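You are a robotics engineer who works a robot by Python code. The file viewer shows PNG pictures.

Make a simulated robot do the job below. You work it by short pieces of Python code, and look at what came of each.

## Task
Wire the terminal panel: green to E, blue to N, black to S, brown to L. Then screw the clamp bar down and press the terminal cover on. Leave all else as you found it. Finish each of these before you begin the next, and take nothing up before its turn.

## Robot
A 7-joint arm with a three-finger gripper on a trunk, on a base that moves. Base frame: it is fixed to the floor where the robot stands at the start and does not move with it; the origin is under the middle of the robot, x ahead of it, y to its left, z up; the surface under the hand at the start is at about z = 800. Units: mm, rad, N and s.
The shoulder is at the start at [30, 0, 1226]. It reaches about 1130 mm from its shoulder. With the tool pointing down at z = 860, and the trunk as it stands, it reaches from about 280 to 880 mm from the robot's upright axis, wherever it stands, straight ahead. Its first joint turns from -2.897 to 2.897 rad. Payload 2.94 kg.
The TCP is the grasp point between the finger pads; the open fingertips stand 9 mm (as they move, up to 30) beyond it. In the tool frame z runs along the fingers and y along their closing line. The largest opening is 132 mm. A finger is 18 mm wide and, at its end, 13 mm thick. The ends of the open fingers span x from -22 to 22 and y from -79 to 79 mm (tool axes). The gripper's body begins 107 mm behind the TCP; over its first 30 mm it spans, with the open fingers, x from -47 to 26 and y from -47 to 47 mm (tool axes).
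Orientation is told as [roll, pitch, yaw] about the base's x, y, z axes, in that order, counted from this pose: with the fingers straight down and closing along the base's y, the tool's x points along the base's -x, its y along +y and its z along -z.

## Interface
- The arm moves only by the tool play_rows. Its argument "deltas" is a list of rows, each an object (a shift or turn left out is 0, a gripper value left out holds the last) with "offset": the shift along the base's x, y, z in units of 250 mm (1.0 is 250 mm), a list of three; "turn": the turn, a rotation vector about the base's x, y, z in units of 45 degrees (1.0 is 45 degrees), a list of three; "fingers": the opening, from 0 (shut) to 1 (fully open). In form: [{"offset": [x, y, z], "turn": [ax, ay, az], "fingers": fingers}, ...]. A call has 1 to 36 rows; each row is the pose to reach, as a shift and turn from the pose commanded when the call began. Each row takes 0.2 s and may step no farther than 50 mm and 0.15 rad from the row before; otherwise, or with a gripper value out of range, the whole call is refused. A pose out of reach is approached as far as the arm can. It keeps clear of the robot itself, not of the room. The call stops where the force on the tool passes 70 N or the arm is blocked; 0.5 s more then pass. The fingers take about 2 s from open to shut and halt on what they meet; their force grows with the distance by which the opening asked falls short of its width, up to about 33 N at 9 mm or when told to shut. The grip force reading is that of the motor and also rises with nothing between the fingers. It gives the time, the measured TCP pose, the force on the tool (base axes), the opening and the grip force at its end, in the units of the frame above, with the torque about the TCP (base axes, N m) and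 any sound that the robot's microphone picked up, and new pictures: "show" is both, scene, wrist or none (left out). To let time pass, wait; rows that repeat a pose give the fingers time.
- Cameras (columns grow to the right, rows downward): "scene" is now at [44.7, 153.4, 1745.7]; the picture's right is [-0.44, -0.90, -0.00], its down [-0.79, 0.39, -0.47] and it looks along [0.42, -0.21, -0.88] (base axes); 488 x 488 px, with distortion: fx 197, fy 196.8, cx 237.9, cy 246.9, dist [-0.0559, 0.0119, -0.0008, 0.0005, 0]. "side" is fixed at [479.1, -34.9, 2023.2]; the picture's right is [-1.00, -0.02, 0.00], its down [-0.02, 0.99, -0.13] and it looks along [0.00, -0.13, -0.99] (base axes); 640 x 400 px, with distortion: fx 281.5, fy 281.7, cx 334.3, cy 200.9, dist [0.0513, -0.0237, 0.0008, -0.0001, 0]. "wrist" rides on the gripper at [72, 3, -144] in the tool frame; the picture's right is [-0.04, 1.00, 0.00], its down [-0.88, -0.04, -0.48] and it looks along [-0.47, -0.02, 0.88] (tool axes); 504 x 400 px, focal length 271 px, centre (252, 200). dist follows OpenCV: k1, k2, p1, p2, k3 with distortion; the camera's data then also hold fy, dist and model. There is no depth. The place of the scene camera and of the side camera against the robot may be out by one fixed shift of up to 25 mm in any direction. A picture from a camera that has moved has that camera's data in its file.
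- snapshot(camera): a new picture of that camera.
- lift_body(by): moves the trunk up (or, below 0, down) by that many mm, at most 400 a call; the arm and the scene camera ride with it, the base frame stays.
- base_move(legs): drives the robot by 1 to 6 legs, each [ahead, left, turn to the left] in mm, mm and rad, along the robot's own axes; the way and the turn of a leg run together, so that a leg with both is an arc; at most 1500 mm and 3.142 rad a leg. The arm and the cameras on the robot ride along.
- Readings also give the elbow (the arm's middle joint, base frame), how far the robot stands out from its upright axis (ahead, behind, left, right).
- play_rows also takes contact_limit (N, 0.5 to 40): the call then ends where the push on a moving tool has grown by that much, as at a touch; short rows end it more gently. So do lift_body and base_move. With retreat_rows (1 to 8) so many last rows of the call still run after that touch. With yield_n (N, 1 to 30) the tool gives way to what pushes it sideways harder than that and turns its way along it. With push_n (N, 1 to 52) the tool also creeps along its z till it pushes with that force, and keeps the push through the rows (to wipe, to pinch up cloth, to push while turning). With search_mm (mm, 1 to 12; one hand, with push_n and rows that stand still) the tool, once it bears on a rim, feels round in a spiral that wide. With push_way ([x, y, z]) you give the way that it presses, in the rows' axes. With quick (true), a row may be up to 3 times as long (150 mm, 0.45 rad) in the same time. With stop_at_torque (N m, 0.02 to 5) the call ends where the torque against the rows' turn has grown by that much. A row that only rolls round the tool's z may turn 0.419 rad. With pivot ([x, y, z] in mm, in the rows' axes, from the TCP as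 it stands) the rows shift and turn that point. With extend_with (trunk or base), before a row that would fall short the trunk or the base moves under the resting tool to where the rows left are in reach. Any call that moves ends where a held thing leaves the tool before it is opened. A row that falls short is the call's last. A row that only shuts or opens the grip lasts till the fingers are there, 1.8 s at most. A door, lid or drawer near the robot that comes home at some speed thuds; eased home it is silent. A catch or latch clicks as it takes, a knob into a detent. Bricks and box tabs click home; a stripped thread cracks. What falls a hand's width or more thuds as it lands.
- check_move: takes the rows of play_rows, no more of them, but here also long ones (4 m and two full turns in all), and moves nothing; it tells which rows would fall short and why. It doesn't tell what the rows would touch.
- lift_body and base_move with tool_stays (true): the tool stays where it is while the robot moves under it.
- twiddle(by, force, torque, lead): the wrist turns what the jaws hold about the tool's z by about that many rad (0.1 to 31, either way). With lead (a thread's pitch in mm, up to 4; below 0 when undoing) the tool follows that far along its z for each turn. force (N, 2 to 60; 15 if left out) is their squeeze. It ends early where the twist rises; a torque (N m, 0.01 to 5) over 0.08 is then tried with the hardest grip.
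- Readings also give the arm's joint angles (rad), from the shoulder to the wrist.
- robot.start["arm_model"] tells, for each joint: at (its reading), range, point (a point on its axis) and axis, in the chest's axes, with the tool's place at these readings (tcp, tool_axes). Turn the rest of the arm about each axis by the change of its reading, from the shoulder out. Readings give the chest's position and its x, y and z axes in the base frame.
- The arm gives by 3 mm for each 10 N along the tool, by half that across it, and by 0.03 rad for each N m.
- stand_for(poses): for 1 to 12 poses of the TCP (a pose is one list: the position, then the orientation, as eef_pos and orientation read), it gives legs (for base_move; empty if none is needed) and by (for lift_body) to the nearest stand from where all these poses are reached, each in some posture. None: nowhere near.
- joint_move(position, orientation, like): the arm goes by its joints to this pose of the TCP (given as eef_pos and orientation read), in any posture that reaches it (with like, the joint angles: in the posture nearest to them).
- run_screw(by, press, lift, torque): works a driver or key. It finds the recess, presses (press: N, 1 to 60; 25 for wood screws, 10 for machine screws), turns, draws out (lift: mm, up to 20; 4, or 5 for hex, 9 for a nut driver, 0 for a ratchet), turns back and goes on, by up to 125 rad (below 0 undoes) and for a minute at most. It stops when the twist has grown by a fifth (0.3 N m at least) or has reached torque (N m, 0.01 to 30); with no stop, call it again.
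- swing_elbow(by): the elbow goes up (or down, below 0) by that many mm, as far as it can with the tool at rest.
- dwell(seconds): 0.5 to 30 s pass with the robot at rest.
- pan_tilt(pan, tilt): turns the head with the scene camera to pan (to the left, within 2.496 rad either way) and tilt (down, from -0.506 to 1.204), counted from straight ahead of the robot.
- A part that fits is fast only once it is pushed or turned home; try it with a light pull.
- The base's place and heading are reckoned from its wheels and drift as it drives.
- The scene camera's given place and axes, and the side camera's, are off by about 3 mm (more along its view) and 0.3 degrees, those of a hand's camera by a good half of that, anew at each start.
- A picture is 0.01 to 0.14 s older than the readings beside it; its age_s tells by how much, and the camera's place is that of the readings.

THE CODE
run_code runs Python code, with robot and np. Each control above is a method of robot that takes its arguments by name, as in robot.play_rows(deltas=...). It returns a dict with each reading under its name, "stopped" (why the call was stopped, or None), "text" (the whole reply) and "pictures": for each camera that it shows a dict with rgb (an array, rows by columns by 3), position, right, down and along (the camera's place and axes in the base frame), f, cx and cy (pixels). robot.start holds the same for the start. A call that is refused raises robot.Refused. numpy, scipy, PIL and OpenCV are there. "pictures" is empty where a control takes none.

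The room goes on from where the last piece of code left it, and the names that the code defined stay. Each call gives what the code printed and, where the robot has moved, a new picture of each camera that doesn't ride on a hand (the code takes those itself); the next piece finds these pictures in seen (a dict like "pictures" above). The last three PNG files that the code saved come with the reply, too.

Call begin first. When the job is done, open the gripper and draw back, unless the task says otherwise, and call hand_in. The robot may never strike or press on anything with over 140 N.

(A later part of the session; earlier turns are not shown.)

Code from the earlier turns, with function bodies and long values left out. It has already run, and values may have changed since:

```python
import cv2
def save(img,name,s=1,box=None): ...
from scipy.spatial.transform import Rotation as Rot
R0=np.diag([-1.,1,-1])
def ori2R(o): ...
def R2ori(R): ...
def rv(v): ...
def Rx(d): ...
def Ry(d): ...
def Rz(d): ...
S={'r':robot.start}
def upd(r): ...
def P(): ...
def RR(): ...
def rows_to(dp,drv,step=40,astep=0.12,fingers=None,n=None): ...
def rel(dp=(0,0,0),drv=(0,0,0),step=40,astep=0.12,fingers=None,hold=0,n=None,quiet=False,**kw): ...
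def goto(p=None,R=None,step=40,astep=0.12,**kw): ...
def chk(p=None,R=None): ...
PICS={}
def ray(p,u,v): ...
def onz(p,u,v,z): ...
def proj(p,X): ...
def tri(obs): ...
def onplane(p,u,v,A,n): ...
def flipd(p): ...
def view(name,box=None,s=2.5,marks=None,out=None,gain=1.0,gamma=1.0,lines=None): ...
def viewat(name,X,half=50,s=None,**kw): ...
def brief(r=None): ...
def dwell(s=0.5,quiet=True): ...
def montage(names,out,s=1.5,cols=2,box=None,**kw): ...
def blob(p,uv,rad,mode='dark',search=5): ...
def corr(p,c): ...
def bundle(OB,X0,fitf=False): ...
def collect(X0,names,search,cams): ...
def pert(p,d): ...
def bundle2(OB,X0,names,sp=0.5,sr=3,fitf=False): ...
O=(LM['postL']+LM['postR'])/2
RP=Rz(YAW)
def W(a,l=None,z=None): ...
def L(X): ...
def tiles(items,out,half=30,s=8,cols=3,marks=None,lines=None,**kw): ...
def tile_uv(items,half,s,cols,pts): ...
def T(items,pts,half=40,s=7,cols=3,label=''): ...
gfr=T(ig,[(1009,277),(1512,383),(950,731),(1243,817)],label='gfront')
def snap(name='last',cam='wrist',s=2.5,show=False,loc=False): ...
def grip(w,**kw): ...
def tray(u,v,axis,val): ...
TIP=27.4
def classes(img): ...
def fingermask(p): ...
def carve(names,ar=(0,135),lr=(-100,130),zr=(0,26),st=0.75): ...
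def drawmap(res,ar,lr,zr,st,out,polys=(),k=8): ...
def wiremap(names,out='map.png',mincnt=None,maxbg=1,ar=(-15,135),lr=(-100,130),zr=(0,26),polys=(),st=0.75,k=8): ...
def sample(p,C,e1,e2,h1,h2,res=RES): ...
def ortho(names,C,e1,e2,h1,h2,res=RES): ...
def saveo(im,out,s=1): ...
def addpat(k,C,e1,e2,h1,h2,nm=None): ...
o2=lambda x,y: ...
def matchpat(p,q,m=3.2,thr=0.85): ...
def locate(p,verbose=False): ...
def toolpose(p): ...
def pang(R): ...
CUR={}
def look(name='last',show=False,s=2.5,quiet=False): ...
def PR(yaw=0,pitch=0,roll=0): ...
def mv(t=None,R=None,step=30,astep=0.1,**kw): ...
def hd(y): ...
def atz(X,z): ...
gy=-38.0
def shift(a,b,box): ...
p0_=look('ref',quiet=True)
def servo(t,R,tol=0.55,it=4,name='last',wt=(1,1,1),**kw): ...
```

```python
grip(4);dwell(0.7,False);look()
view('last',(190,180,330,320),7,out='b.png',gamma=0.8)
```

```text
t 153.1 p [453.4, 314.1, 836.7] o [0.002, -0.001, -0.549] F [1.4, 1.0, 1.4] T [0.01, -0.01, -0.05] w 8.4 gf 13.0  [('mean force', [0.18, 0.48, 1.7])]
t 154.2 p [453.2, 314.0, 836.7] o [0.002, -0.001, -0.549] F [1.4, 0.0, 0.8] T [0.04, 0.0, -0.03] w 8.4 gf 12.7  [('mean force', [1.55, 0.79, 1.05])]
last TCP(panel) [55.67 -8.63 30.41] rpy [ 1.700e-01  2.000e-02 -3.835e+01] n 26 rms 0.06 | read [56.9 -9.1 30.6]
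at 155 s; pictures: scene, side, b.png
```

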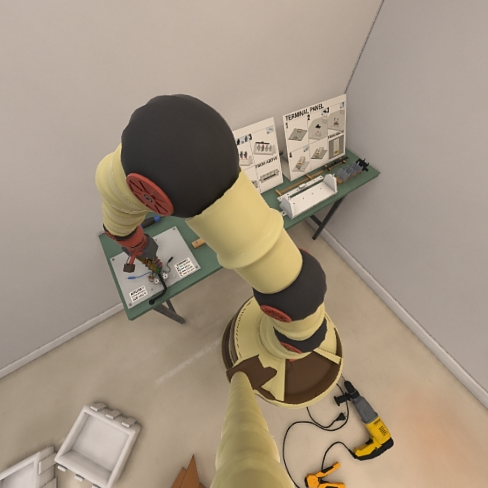

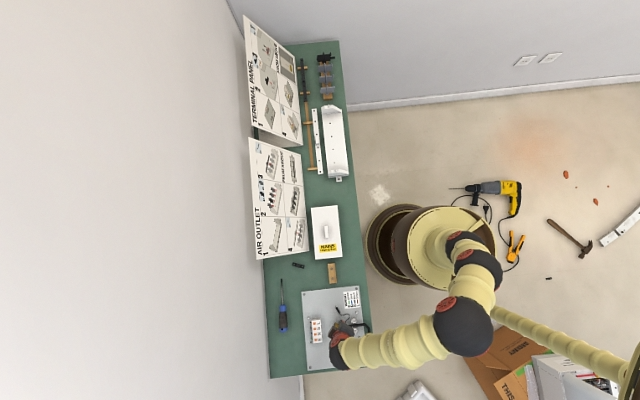

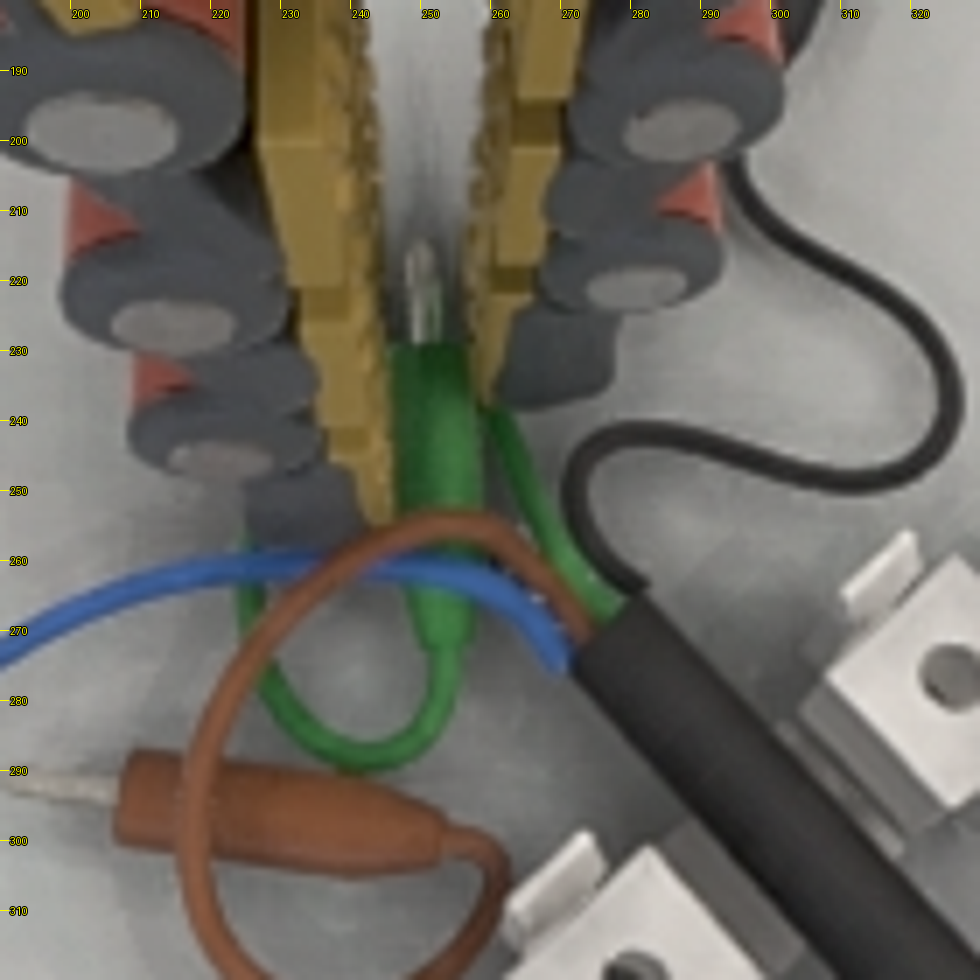

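```python
def step(dp,dyaw=0,name='last',cl=5,**kw):
    r=rel(dp,[0,0,np.radians(dyaw)],step=kw.pop('st',2.5),astep=0.08,contact_limit=cl,quiet=True,**kw);dwell(0.6);look(name,quiet=True)
    print(name,'TCP',L(CUR['t']).round(1),'rpy',pang(CUR['R']).round(1),'F(panel)',(np.array(S['r']['mean force'])@RP).round(1),'w',S['r']['grip_width'],'gf',S['r']['gripper_force'],'n',PICS[name]['n'])
    return r
step(hd(gy)*3+[0,0,3.5],name='s1')
step(hd(gy)*8+[0,0,2],name='s2')
montage(['s1','s2'],'a.png',s=5,box=(180,170,340,330),gamma=0.8)
```

```text
s1 TCP [57.6 -9.8 33.8] rpy [  0.1  -0.  -38.3] F(panel) [ 0.2 -0.1 -0.5] w 8.4 gf 12.1 n 26
s2 TCP [ 63.9 -15.   36.3] rpy [  0.1  -0.  -38.3] F(panel) [-0.3  0.  -0.4] w 8.4 gf 12.1 n 29
at 165 s; pictures: scene, side, a.png
```

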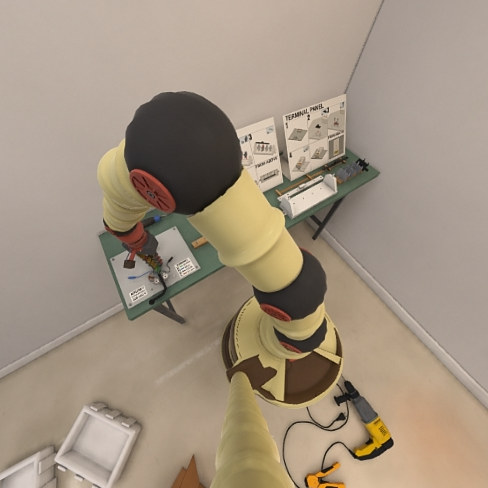

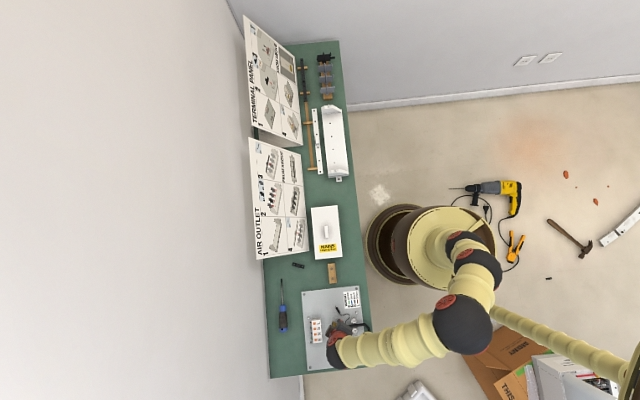

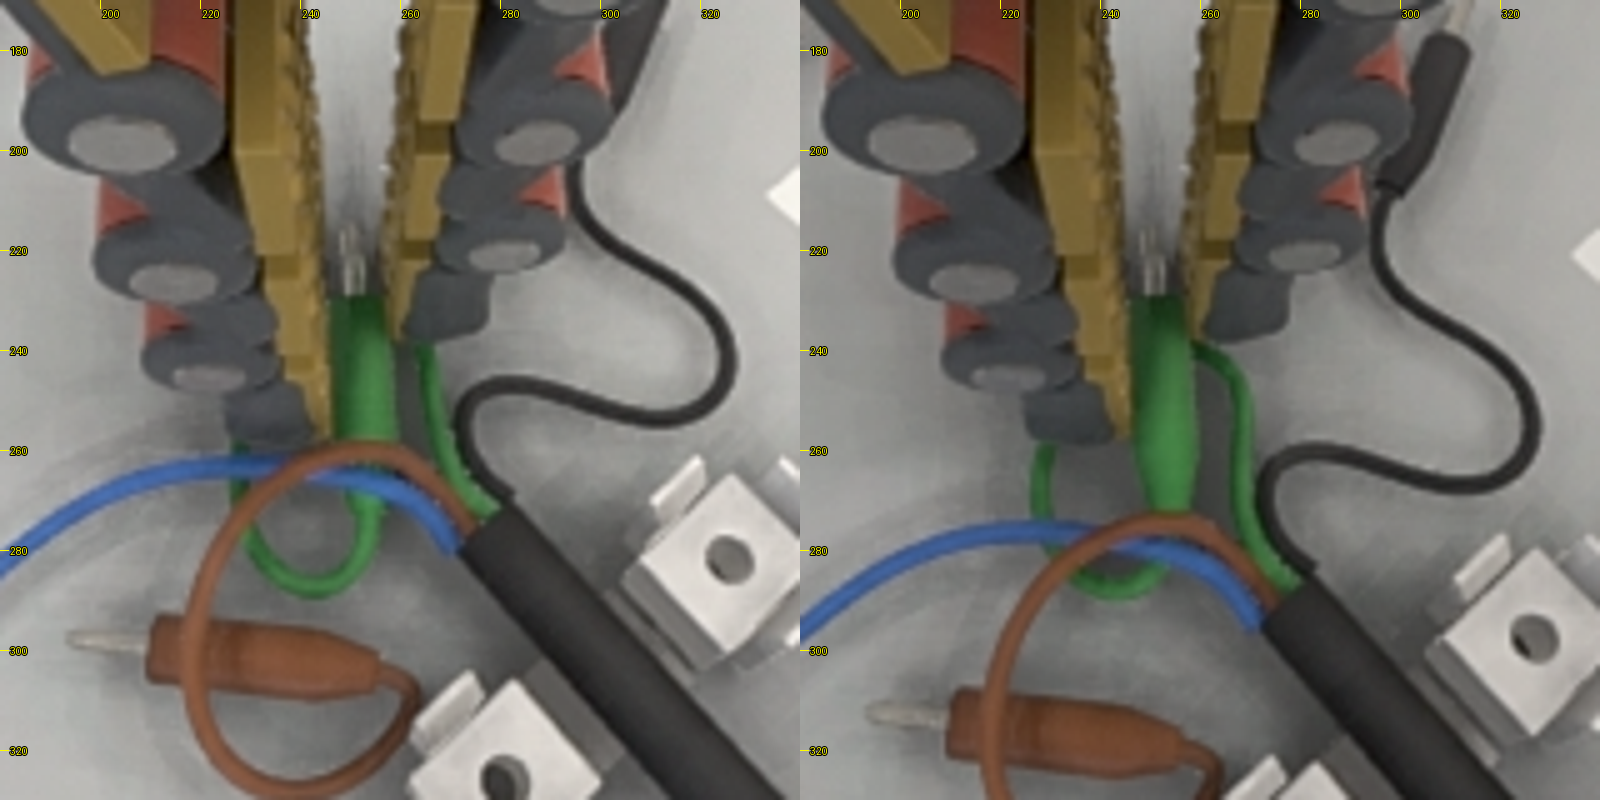

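```python
step(hd(-15)*15+[0,0,3],name='s1')
step(hd(0)*6+[0,0,15],name='s2')
montage(['s1','s2'],'a.png',s=5,box=(170,190,330,350),gamma=0.8)
```

```text
s1 TCP [ 78.5 -18.4  38. ] rpy [  0.1  -0.  -38.3] F(panel) [-0.5 -0.1 -0. ] w 8.4 gf 12.5 n 29
s2 TCP [ 84.8 -19.4  52.7] rpy [  0.1  -0.  -38.3] F(panel) [-0.2  0.4 -0.4] w 8.4 gf 12.5 n 28
at 176 s; pictures: scene, side, a.png
```

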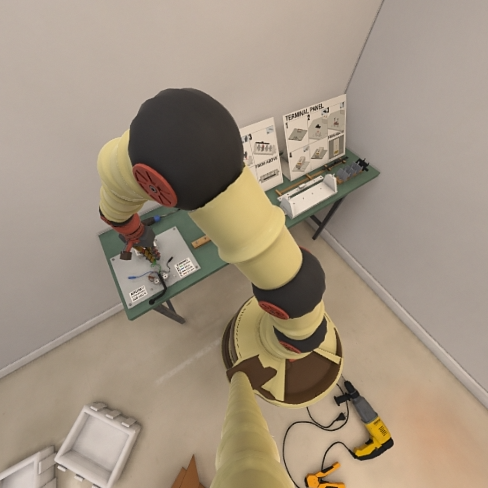

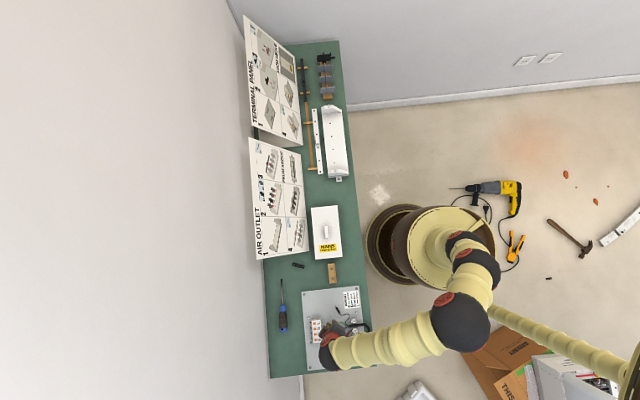

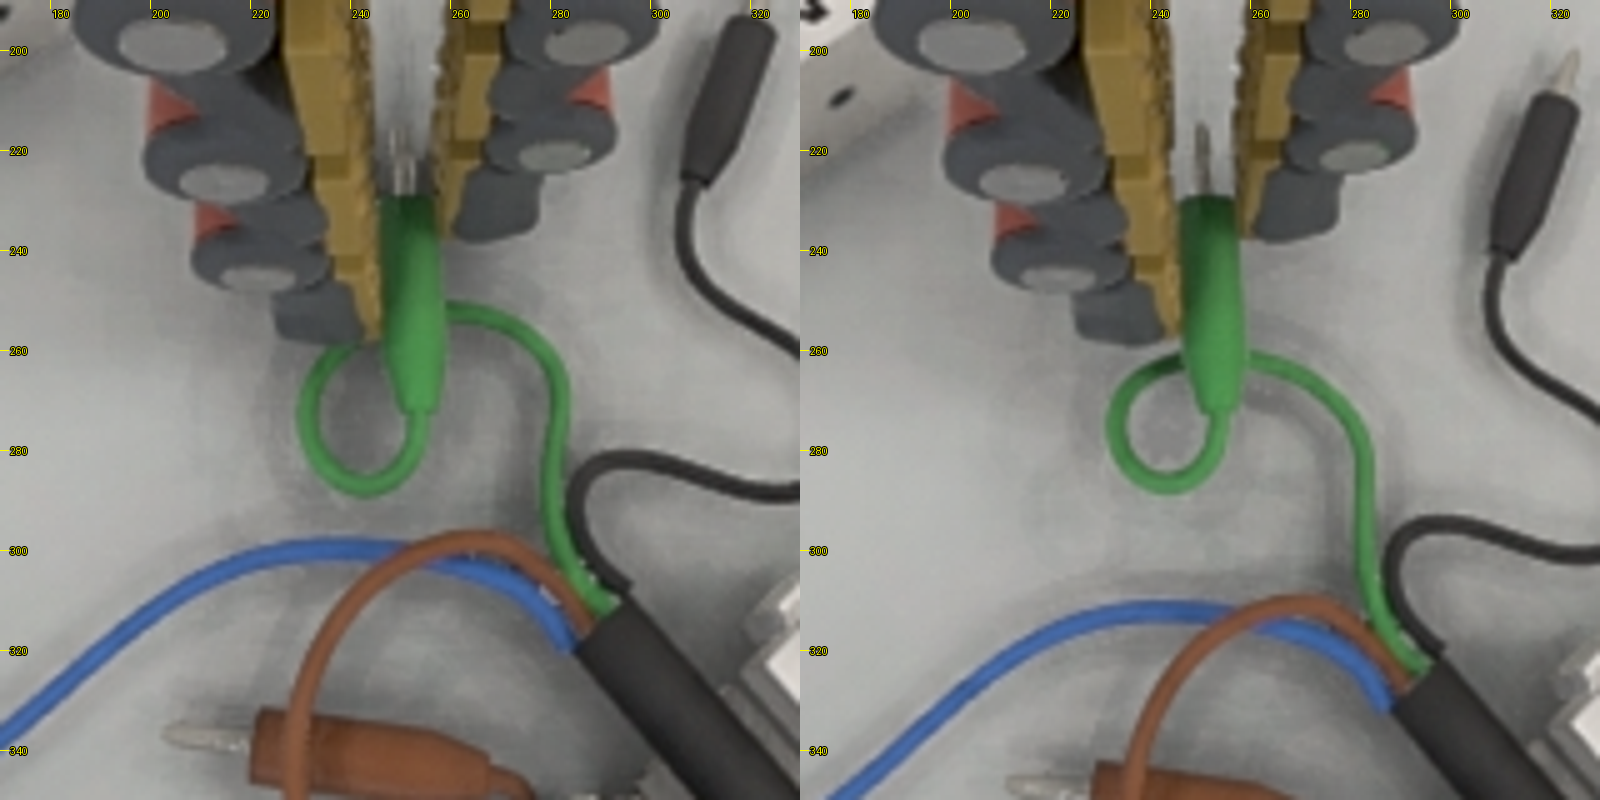

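```python
def pivot_move(c,dyaw,dp,n=None,cl=5,name='last',drv=None):
    t=CUR['t'];drv=np.array([0,0,np.radians(dyaw)]) if drv is None else np.array(drv)
    n=n or int(max(np.linalg.norm(drv)/0.07,np.linalg.norm(dp)/3,1))+1
    rows=[]
    for i in range(1,n+1):
        f=i/n;q=c+rv(drv*f)@(t-c)+np.array(dp)*f
        rows.append({'offset':[float(x) for x in (q-t)/250],'turn':[float(x) for x in drv*f/(np.pi/4)]})
    r=upd(robot.play_rows(deltas=rows,contact_limit=cl))
    if r['stopped'] or any('out of reach' in k for k in r): brief(r)
    dwell(0.6);look(name,quiet=True)
    print(name,'TCP',L(CUR['t']).round(1),'rpy',pang(CUR['R']).round(1),'F(panel)',(np.array(S['r']['mean force'])@RP).round(1),'w',S['r']['grip_width'],'n',PICS[name]['n'],'q7',S['r']['joint angles'][6])
    return r
c_=W(65.4,5.3,25)
pivot_move(c_,-50,[0,0,14],name='s1')
pivot_move(c_,-48,[0,0,12],name='s2')
montage(['s1','s2'],'a.png',s=4,box=(150,170,360,380),gamma=0.8)
```

```text
s1 TCP [ 58.9 -26.2  67.4] rpy [  0.2   0.1 -88.2] F(panel) [-0.2  0.2 -0.3] w 8.4 n 26 q7 2.025
s2 TCP [ 37.  -10.3  78.7] rpy [   0.2   -0.2 -136.2] F(panel) [ 0.1  0.1 -0.4] w 8.4 n 17 q7 2.92
at 190 s; pictures: scene, side, a.png
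```

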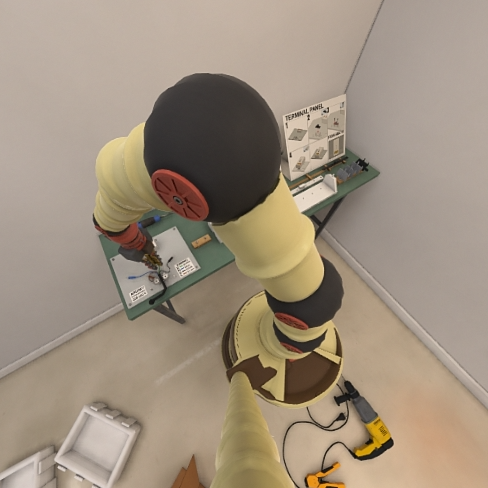

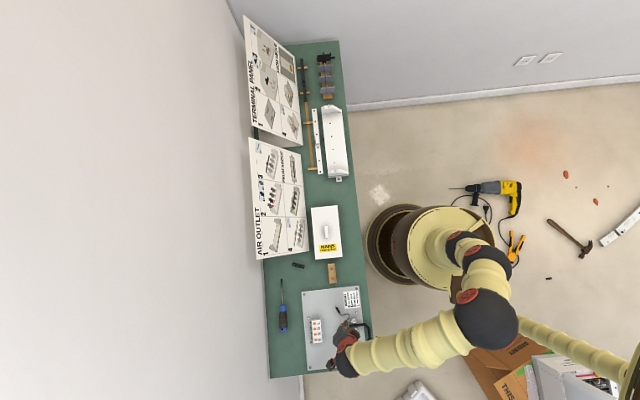

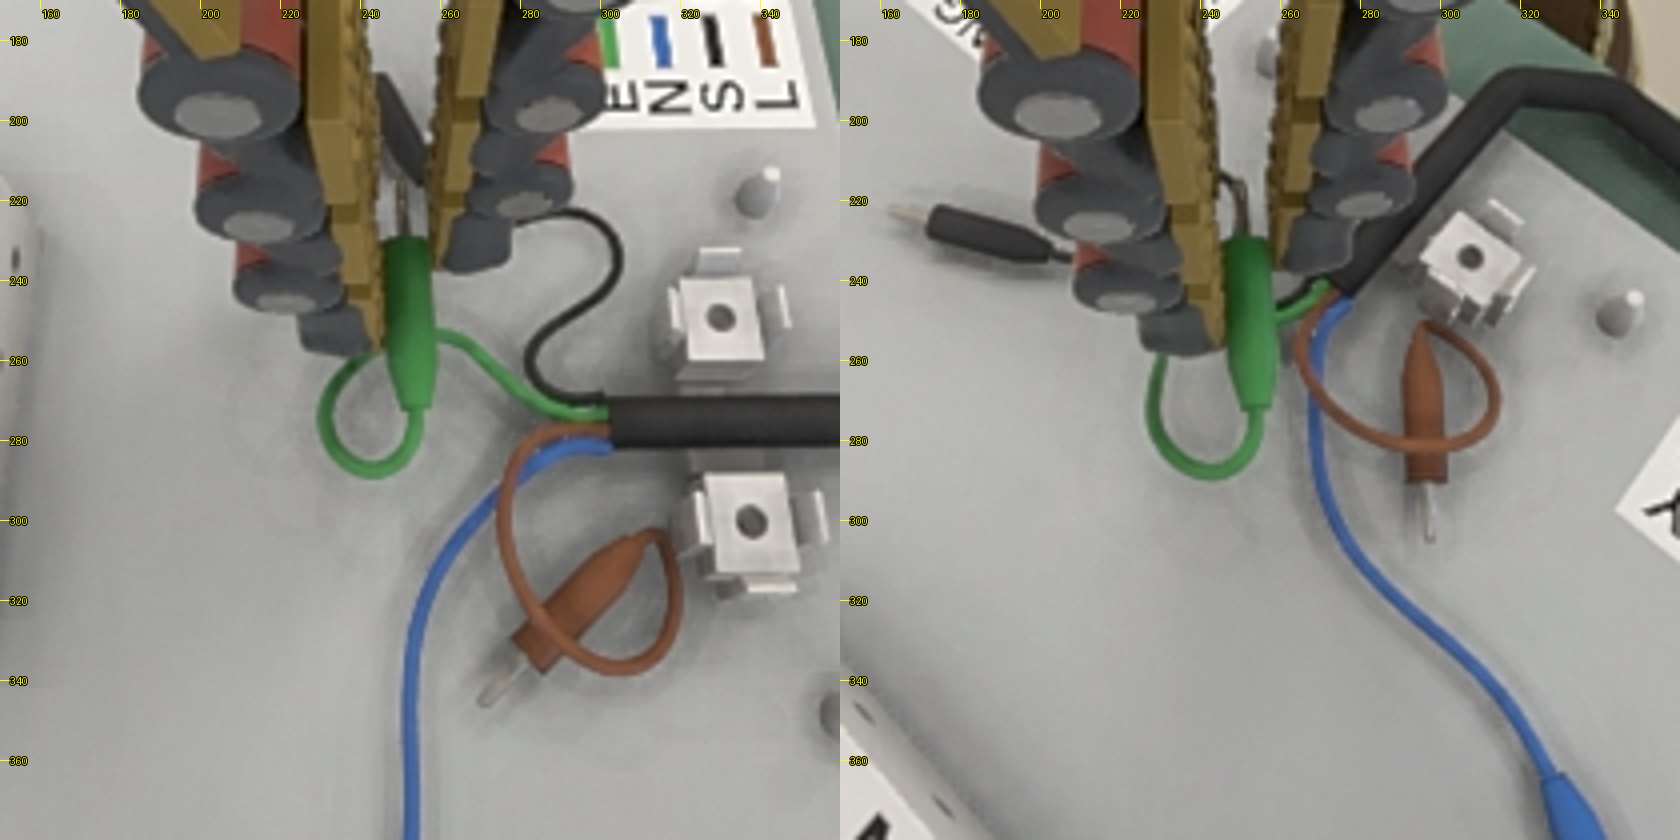

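```python
def tail(): return CUR['t']+CUR['R']@np.array([30.5,0,25.3])
ROOT=W(22,0,10)
def tail_to(X,yaw,name='last',cl=4):
    c=tail();r=pivot_move(c,(yaw-pang(CUR['R'])[2]),W(X)-c,cl=cl,name=name);print('  tail',L(tail()).round(1),'dist',np.linalg.norm(tail()-ROOT).round(1));return r
print(L(tail()))
tail_to((45,0,75),-136,'s1')
tail_to((25,-25,82),-130,'s2')
montage(['s1','s2'],'a.png',s=4,box=(150,170,360,380),gamma=0.8)
```

```text
[59.04358207 10.66245139 53.30587926]
s1 TCP [ 23.7 -21.2 100.3] rpy [   0.2   -0.2 -136.2] F(panel) [-0.3  0.1 -0.3] w 8.4 n 15 q7 2.915
  tail [45.7 -0.2 74.9] dist 69.1
s2 TCP [  5.3 -47.6 107.8] rpy [ 4.0e-01 -1.0e-01 -1.3e+02] F(panel) [0.3 0.3 0.1] w 8.4 n 8 q7 2.782
  tail [ 25.  -24.4  82.4] dist 76.5
at 203 s; pictures: scene, side, a.png
```

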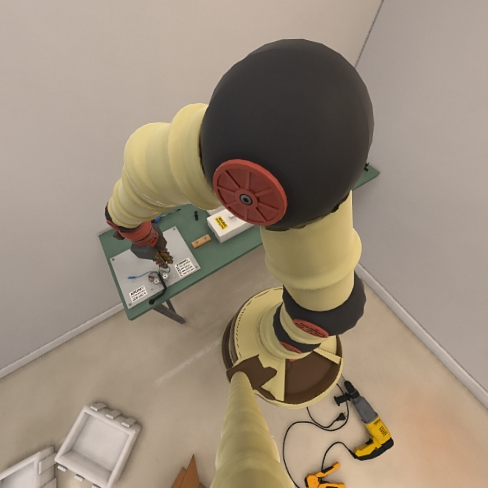

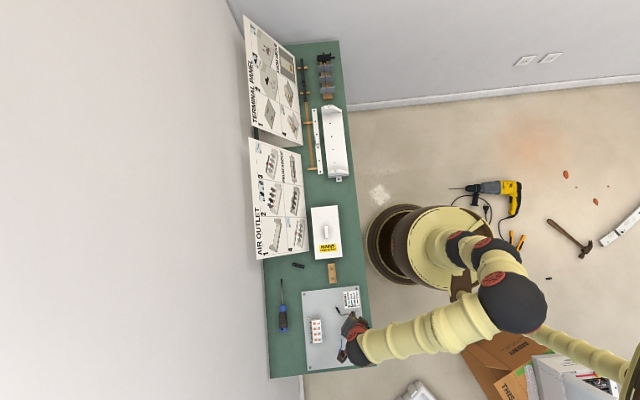

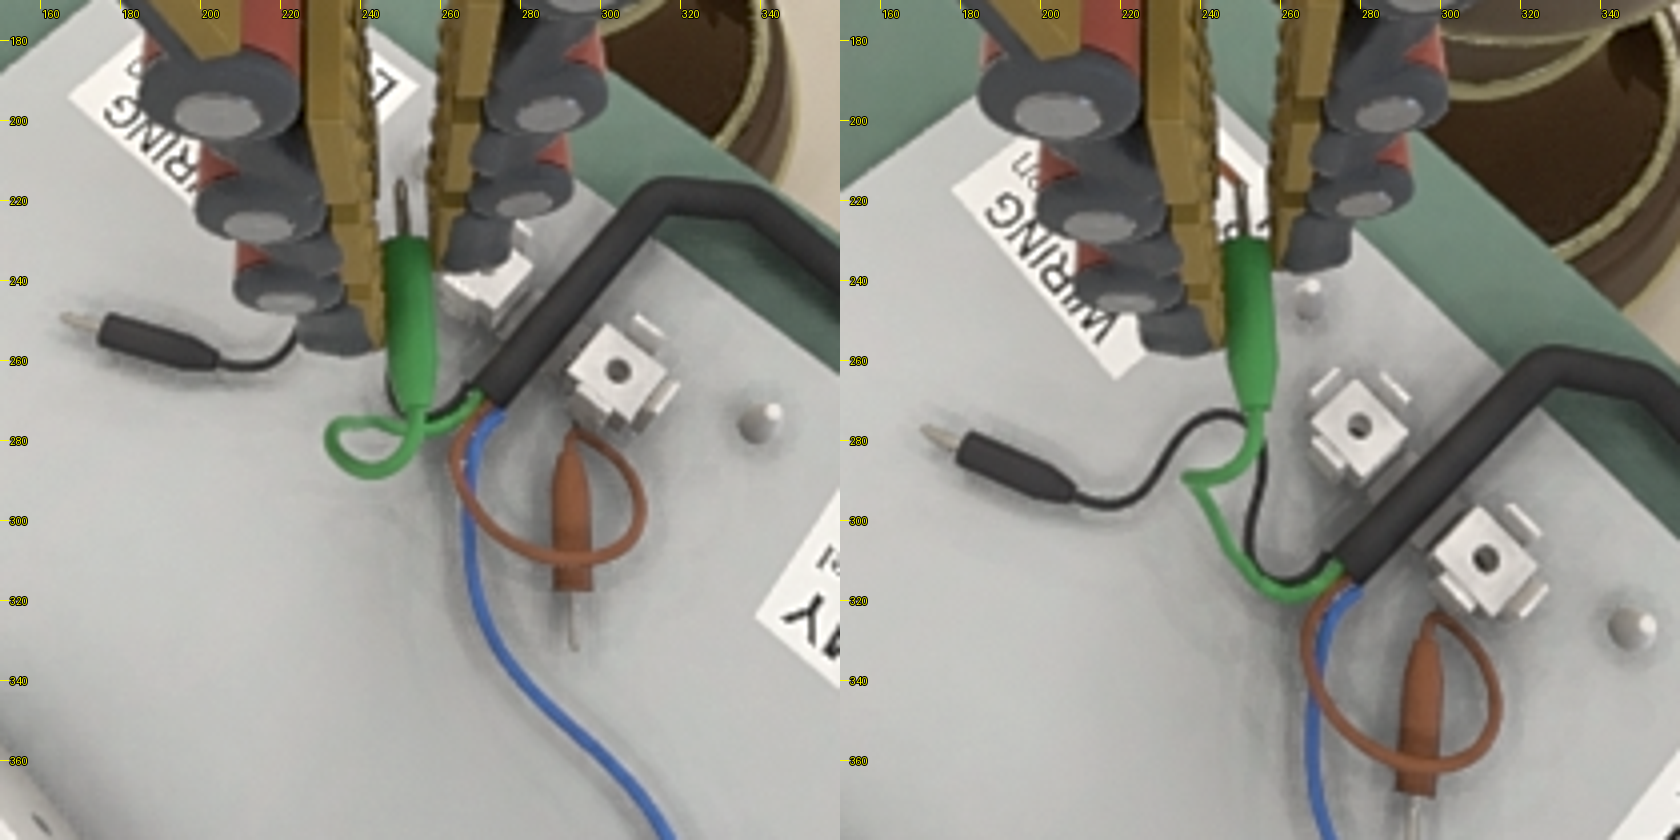

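```python
tail_to((40,-55,70),-90,'s1')
tail_to((75,-45,58),-50,'s2')
tail_to((96,-15,52),-15,'s3')
montage(['s1','s2','s3'],'a.png',s=3,box=(150,170,360,400),gamma=0.8,cols=3)
```

```text
s1 TCP [ 39.8 -84.7  95.2] rpy [  0.1  -0.3 -90.1] F(panel) [-0.3  0.1 -0.3] w 8.4 n 24 q7 1.979
  tail [ 39.9 -54.4  69.7] dist 82.7
s2 TCP [ 94.4 -69.   83.6] rpy [  0.2   0.3 -49.9] F(panel) [-0.1  0.1 -0.5] w 8.4 n 32 q7 1.248
  tail [ 74.7 -45.5  58.5] dist 84.8
s3 TCP [127.1 -22.2  77.2] rpy [  0.1   0.2 -14.9] F(panel) [-0.2  0.  -0.3] w 8.4 n 12 q7 0.693
  tail [ 97.5 -14.3  52. ] dist 87.6
at 222 s; pictures: scene, side, a.png
```

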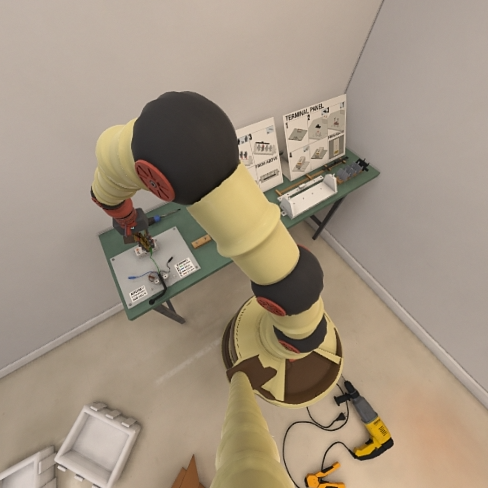

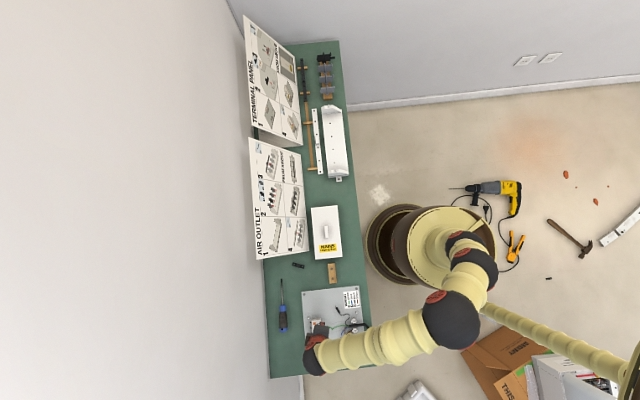

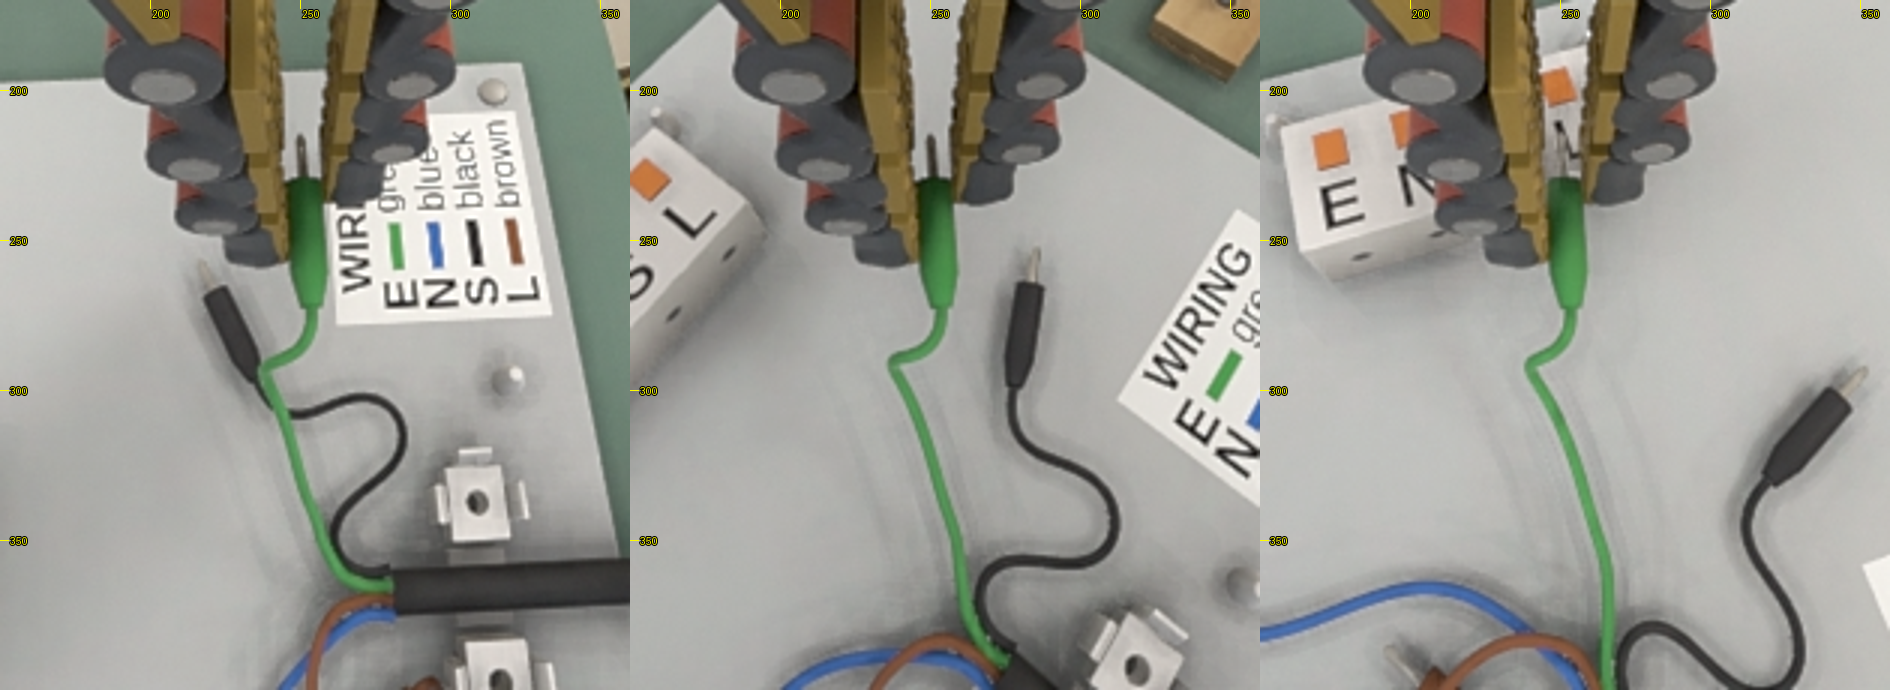

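```python
tail_to((85,-47,45),-38,'s1')
tail_to((90,-52,12),-38,'s1')
r=step(hd(-38)*18,name='s2',cl=2.5,st=1.0)
print(L(tail()),np.linalg.norm(tail()-ROOT))
montage(['s1','s2'],'a.png',s=4,box=(150,170,360,400),gamma=0.8,cols=2)
```

```text
s1 TCP [107.9 -66.7  70.7] rpy [ -0.    0.2 -37.8] F(panel) [-0.   0.   0.1] w 8.4 n 31 q7 1.033
  tail [ 83.7 -48.   45.5] dist 85.9
s1 TCP [113.9 -71.   37.4] rpy [  0.    0.2 -37.7] F(panel) [ 0.  -0.   0.1] w 8.4 n 27 q7 1.023
  tail [ 89.7 -52.2  12.2] dist 85.5
t 239.5 p [529.1, 250.9, 843.1] o [-0.001, 0.007, -0.542] F [-2.8, 1.5, -0.2] T [0.02, 0.06, -0.01] w 8.4 gf 12.2 STOP stopped in row 18: the force on the tool changed by as much as was asked; the commanded pose now lies on the row's line, as far along as the tool got [('stopped in row 18', "the force on the tool changed by as much as was asked; the commanded pose now lies on the row's line, as far along as the tool got")]
s2 TCP [125.3 -80.4  37.8] rpy [  0.    0.3 -37.7] F(panel) [-1.9  1.3 -0.3] w 8.4 gf 12.4 n 22
[101.12130736 -61.68508468  12.69373221] 100.36178128374192
at 242 s; pictures: scene, side, a.png
```

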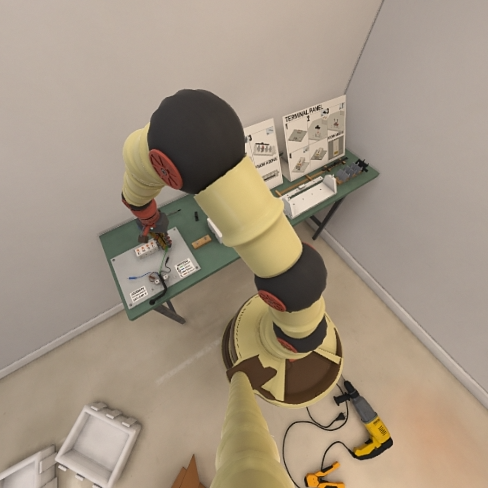

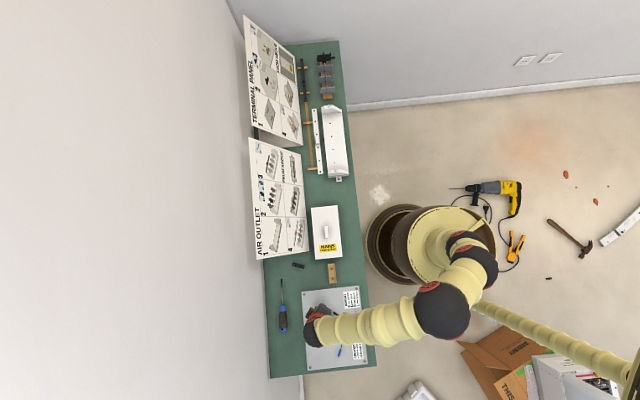

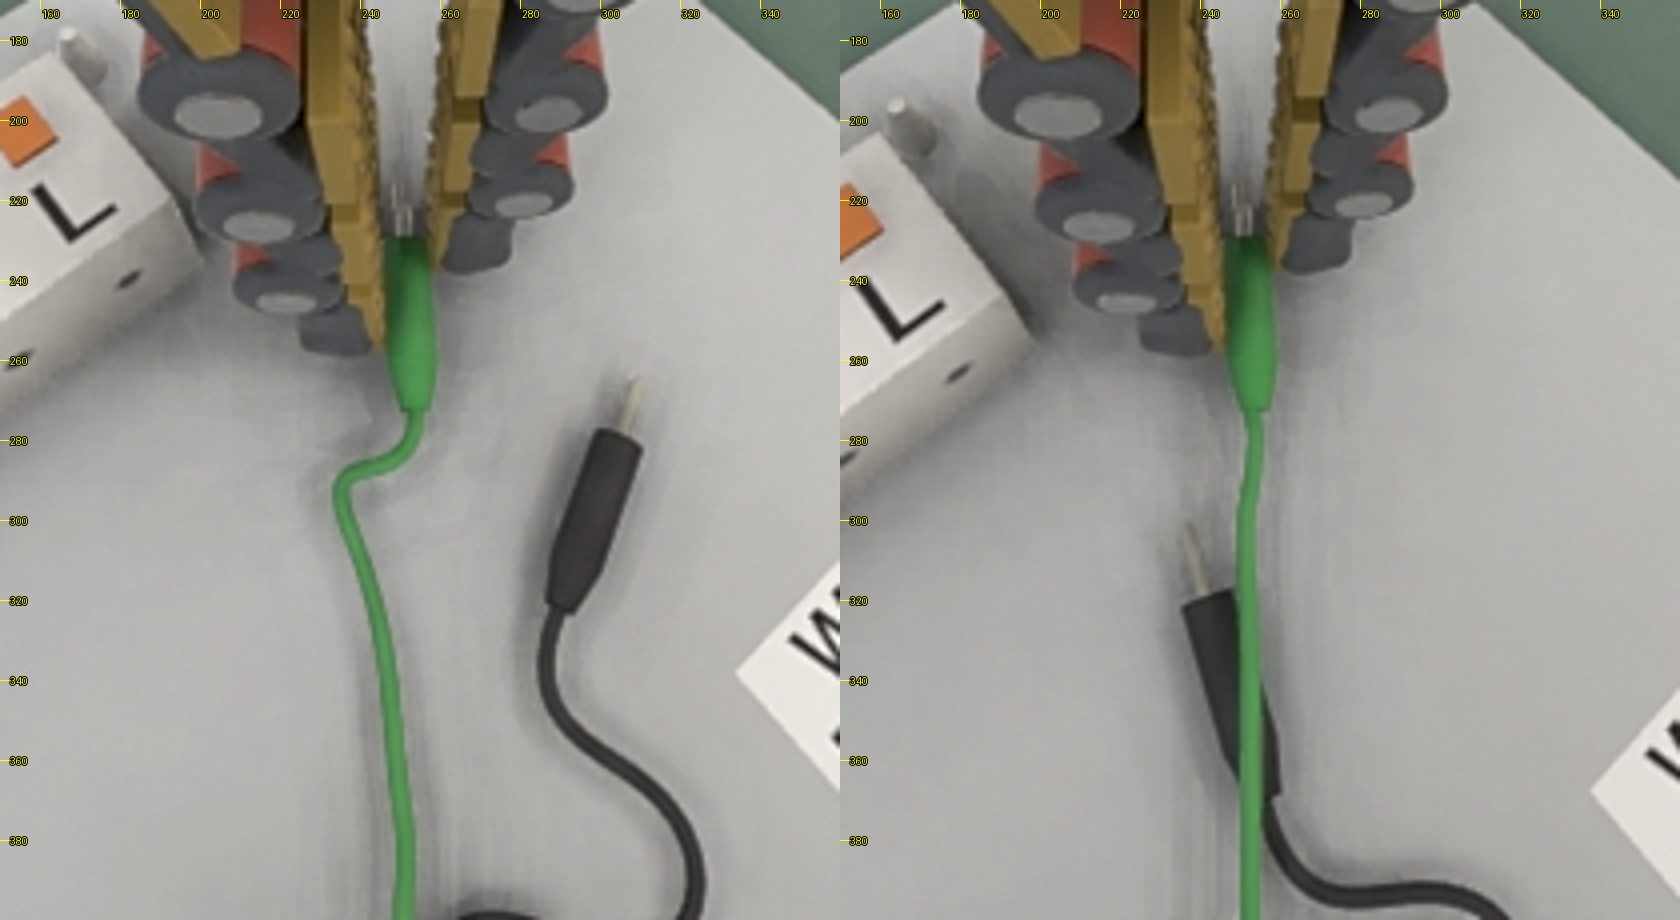

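```python
p=PICS['s2']
for nm,uv in dict(tip=(236.7,301.2),front=(241.7,319.3),tail=(255.5,369.2)).items(): print(nm,L(onz(p,*uv,O[2]+4.8)).round(1))
step(hd(-38)*-4,name='s1')
view('s1',s=2.5)
```

```text
tip [ 94.8 -43.5   4.8]
front [ 85.  -39.4   4.8]
tail [ 60.6 -29.3   4.8]
s1 TCP [122.2 -78.9  38.3] rpy [  0.    0.2 -37.7] F(panel) [ 0.2 -0.2 -0.2] w 8.4 gf 12.0 n 23
at 248 s; pictures: scene, side, s1.png
```

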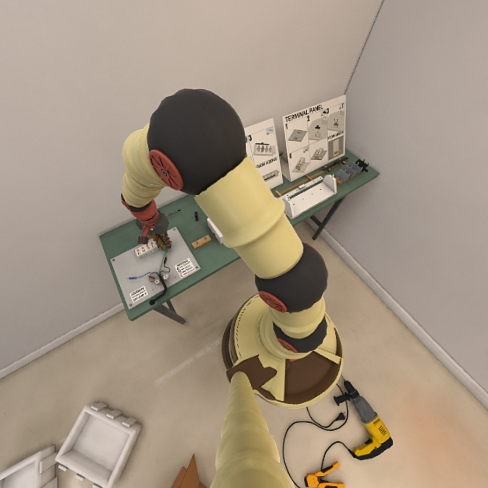

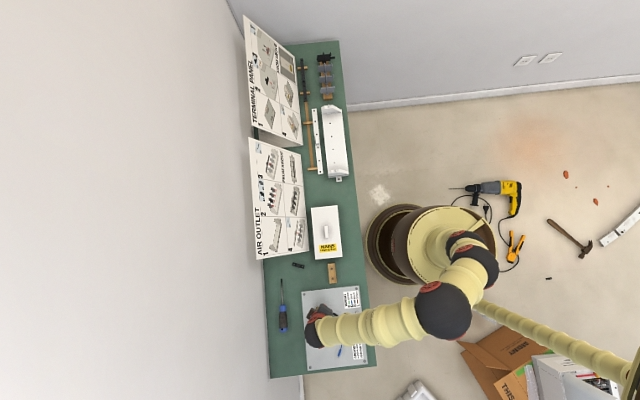

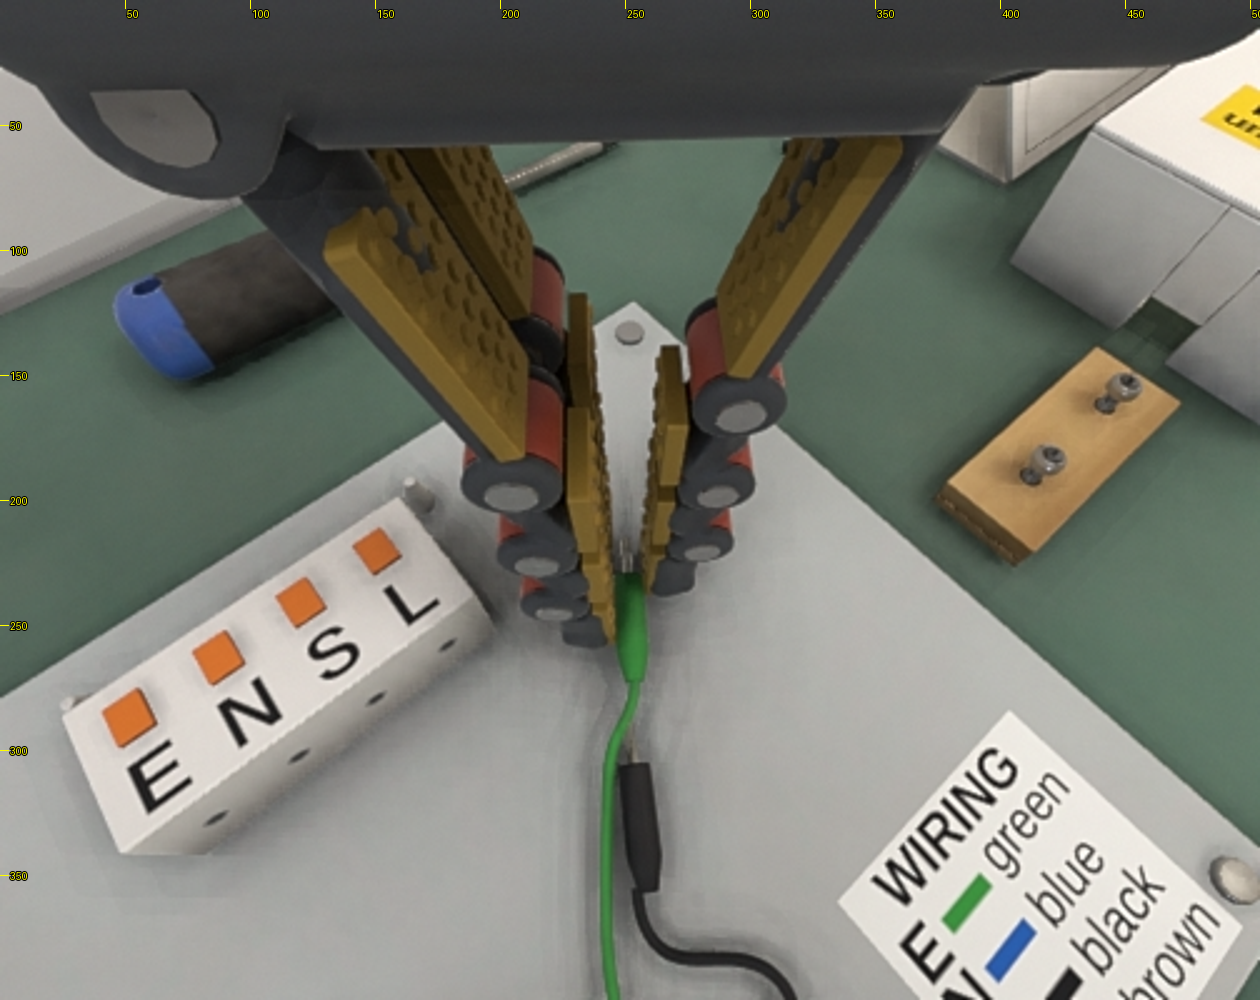

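```python
tail_to((98,-52,6.0),-42,'s1')
view('s1',s=2.5)
```

```text
s1 TCP [120.8 -72.7  29.9] rpy [  0.1   0.4 -42.3] F(panel) [0.2 0.  0.6] w 8.4 n 26 q7 1.089
  tail [ 98.2 -52.    4.9] dist 92.4
at 254 s; pictures: scene, side, s1.png
```

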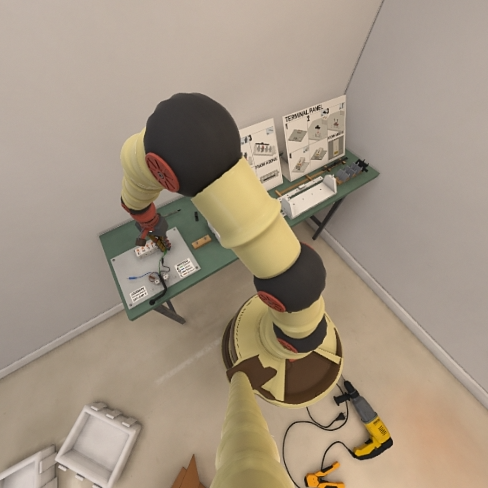

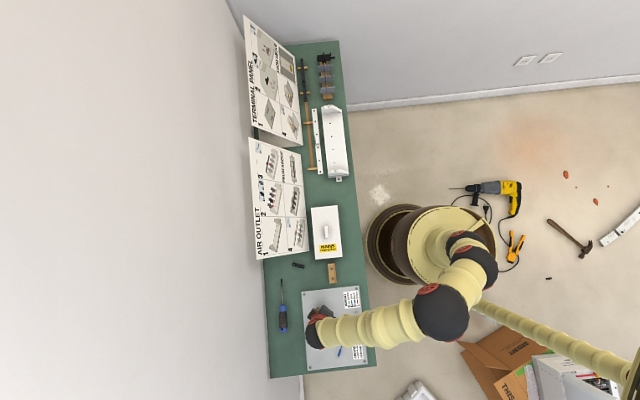

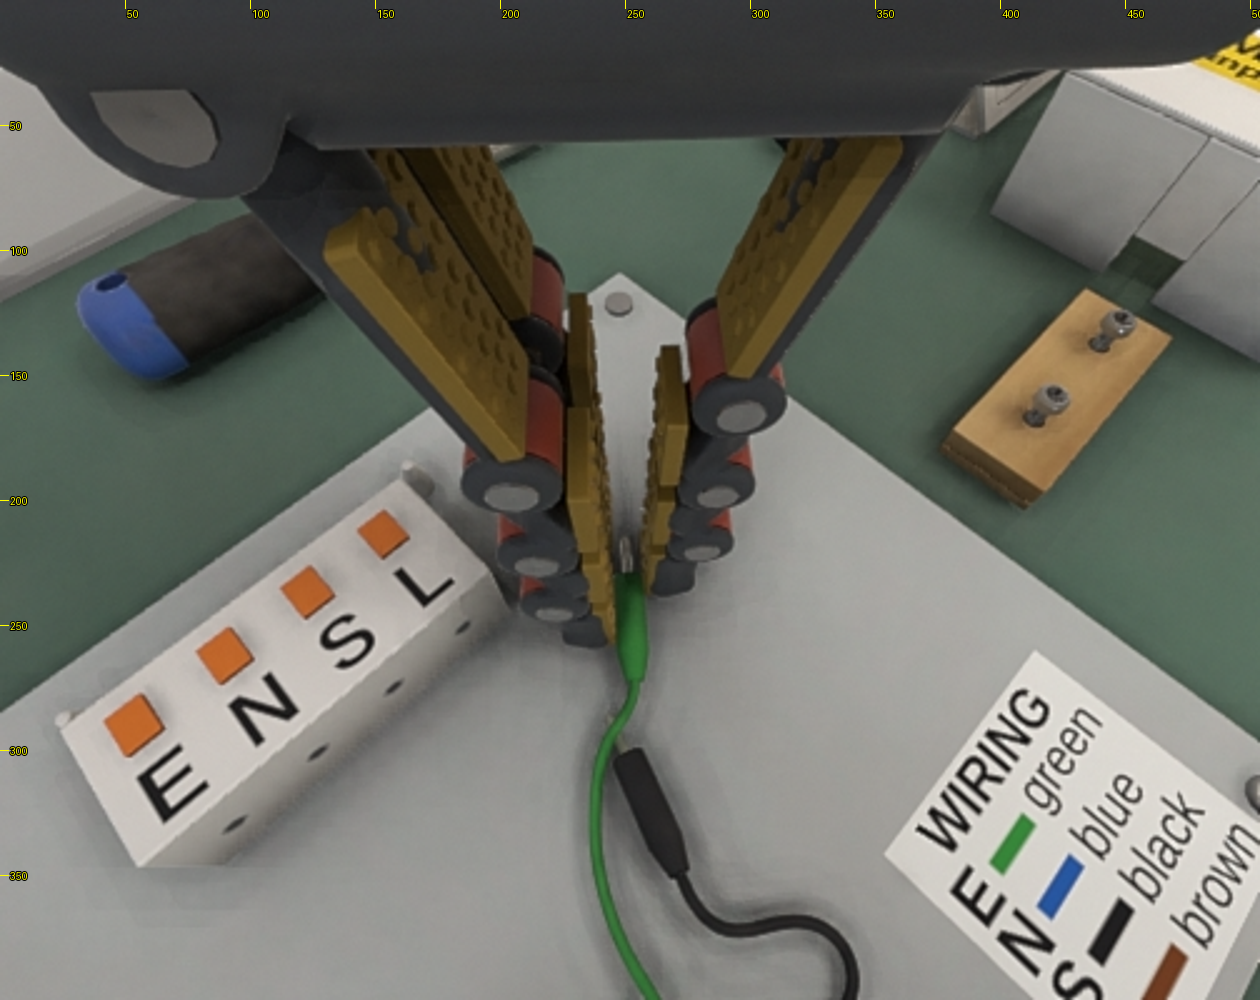

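```python
tail_to((90,-45,22),-42,'s1')
tail_to((72,-5,25),0,'s1')
tail_to((86,27,16),45,'s2')
montage(['s1','s2'],'a.png',s=1.8)
```

```text
s1 TCP [113.5 -65.2  46.9] rpy [  0.1   0.3 -42.3] F(panel) [ 0.2 -0.2  0.2] w 8.4 n 31 q7 1.108
  tail [ 90.8 -44.5  21.8] dist 82.8
t 263.3 p [511.3, 283.9, 854.4] o [0.0, 0.002, -0.373] F [-0.5, -1.2, -0.6] T [-0.04, 0.0, -0.01] w 8.9 gf 12.5 STOP stopped in row 7: the force on the tool changed by as much as was asked; the commanded pose now lies on the row's line, as far along as the tool got [('stopped in row 7', "the force on the tool changed by as much as was asked; the commanded pose now lies on the row's line, as far along as the tool got")]
s1 TCP [111.  -46.2  48.5] rpy [ -0.1   0.1 -28.1] F(panel) [-0.9 -1.7 -0.3] w 8.9 n 25 q7 0.902
  tail [ 84.  -31.8  23.3] dist 70.9
t 266.6 p [512.4, 283.8, 854.3] o [-0.007, 0.002, -0.362] F [-0.1, -2.0, -0.3] T [0.04, 0.04, -0.03] w 8.9 gf 12.6 STOP stopped in row 2: the force on the tool changed by as much as was asked; the commanded pose now lies on the row's line, as far along as the tool got [('stopped in row 2', "the force on the tool changed by as much as was asked; the commanded pose now lies on the row's line, as far along as the tool got")]
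s2 TCP [111.7 -46.6  48.7] rpy [ -0.4   0.2 -27.5] F(panel) [-0.5 -1.2  0.1] w 8.9 n 24 q7 0.894
  tail [ 84.5 -32.6  23.5] dist 71.8
at 269 s; pictures: scene, side, a.png
```

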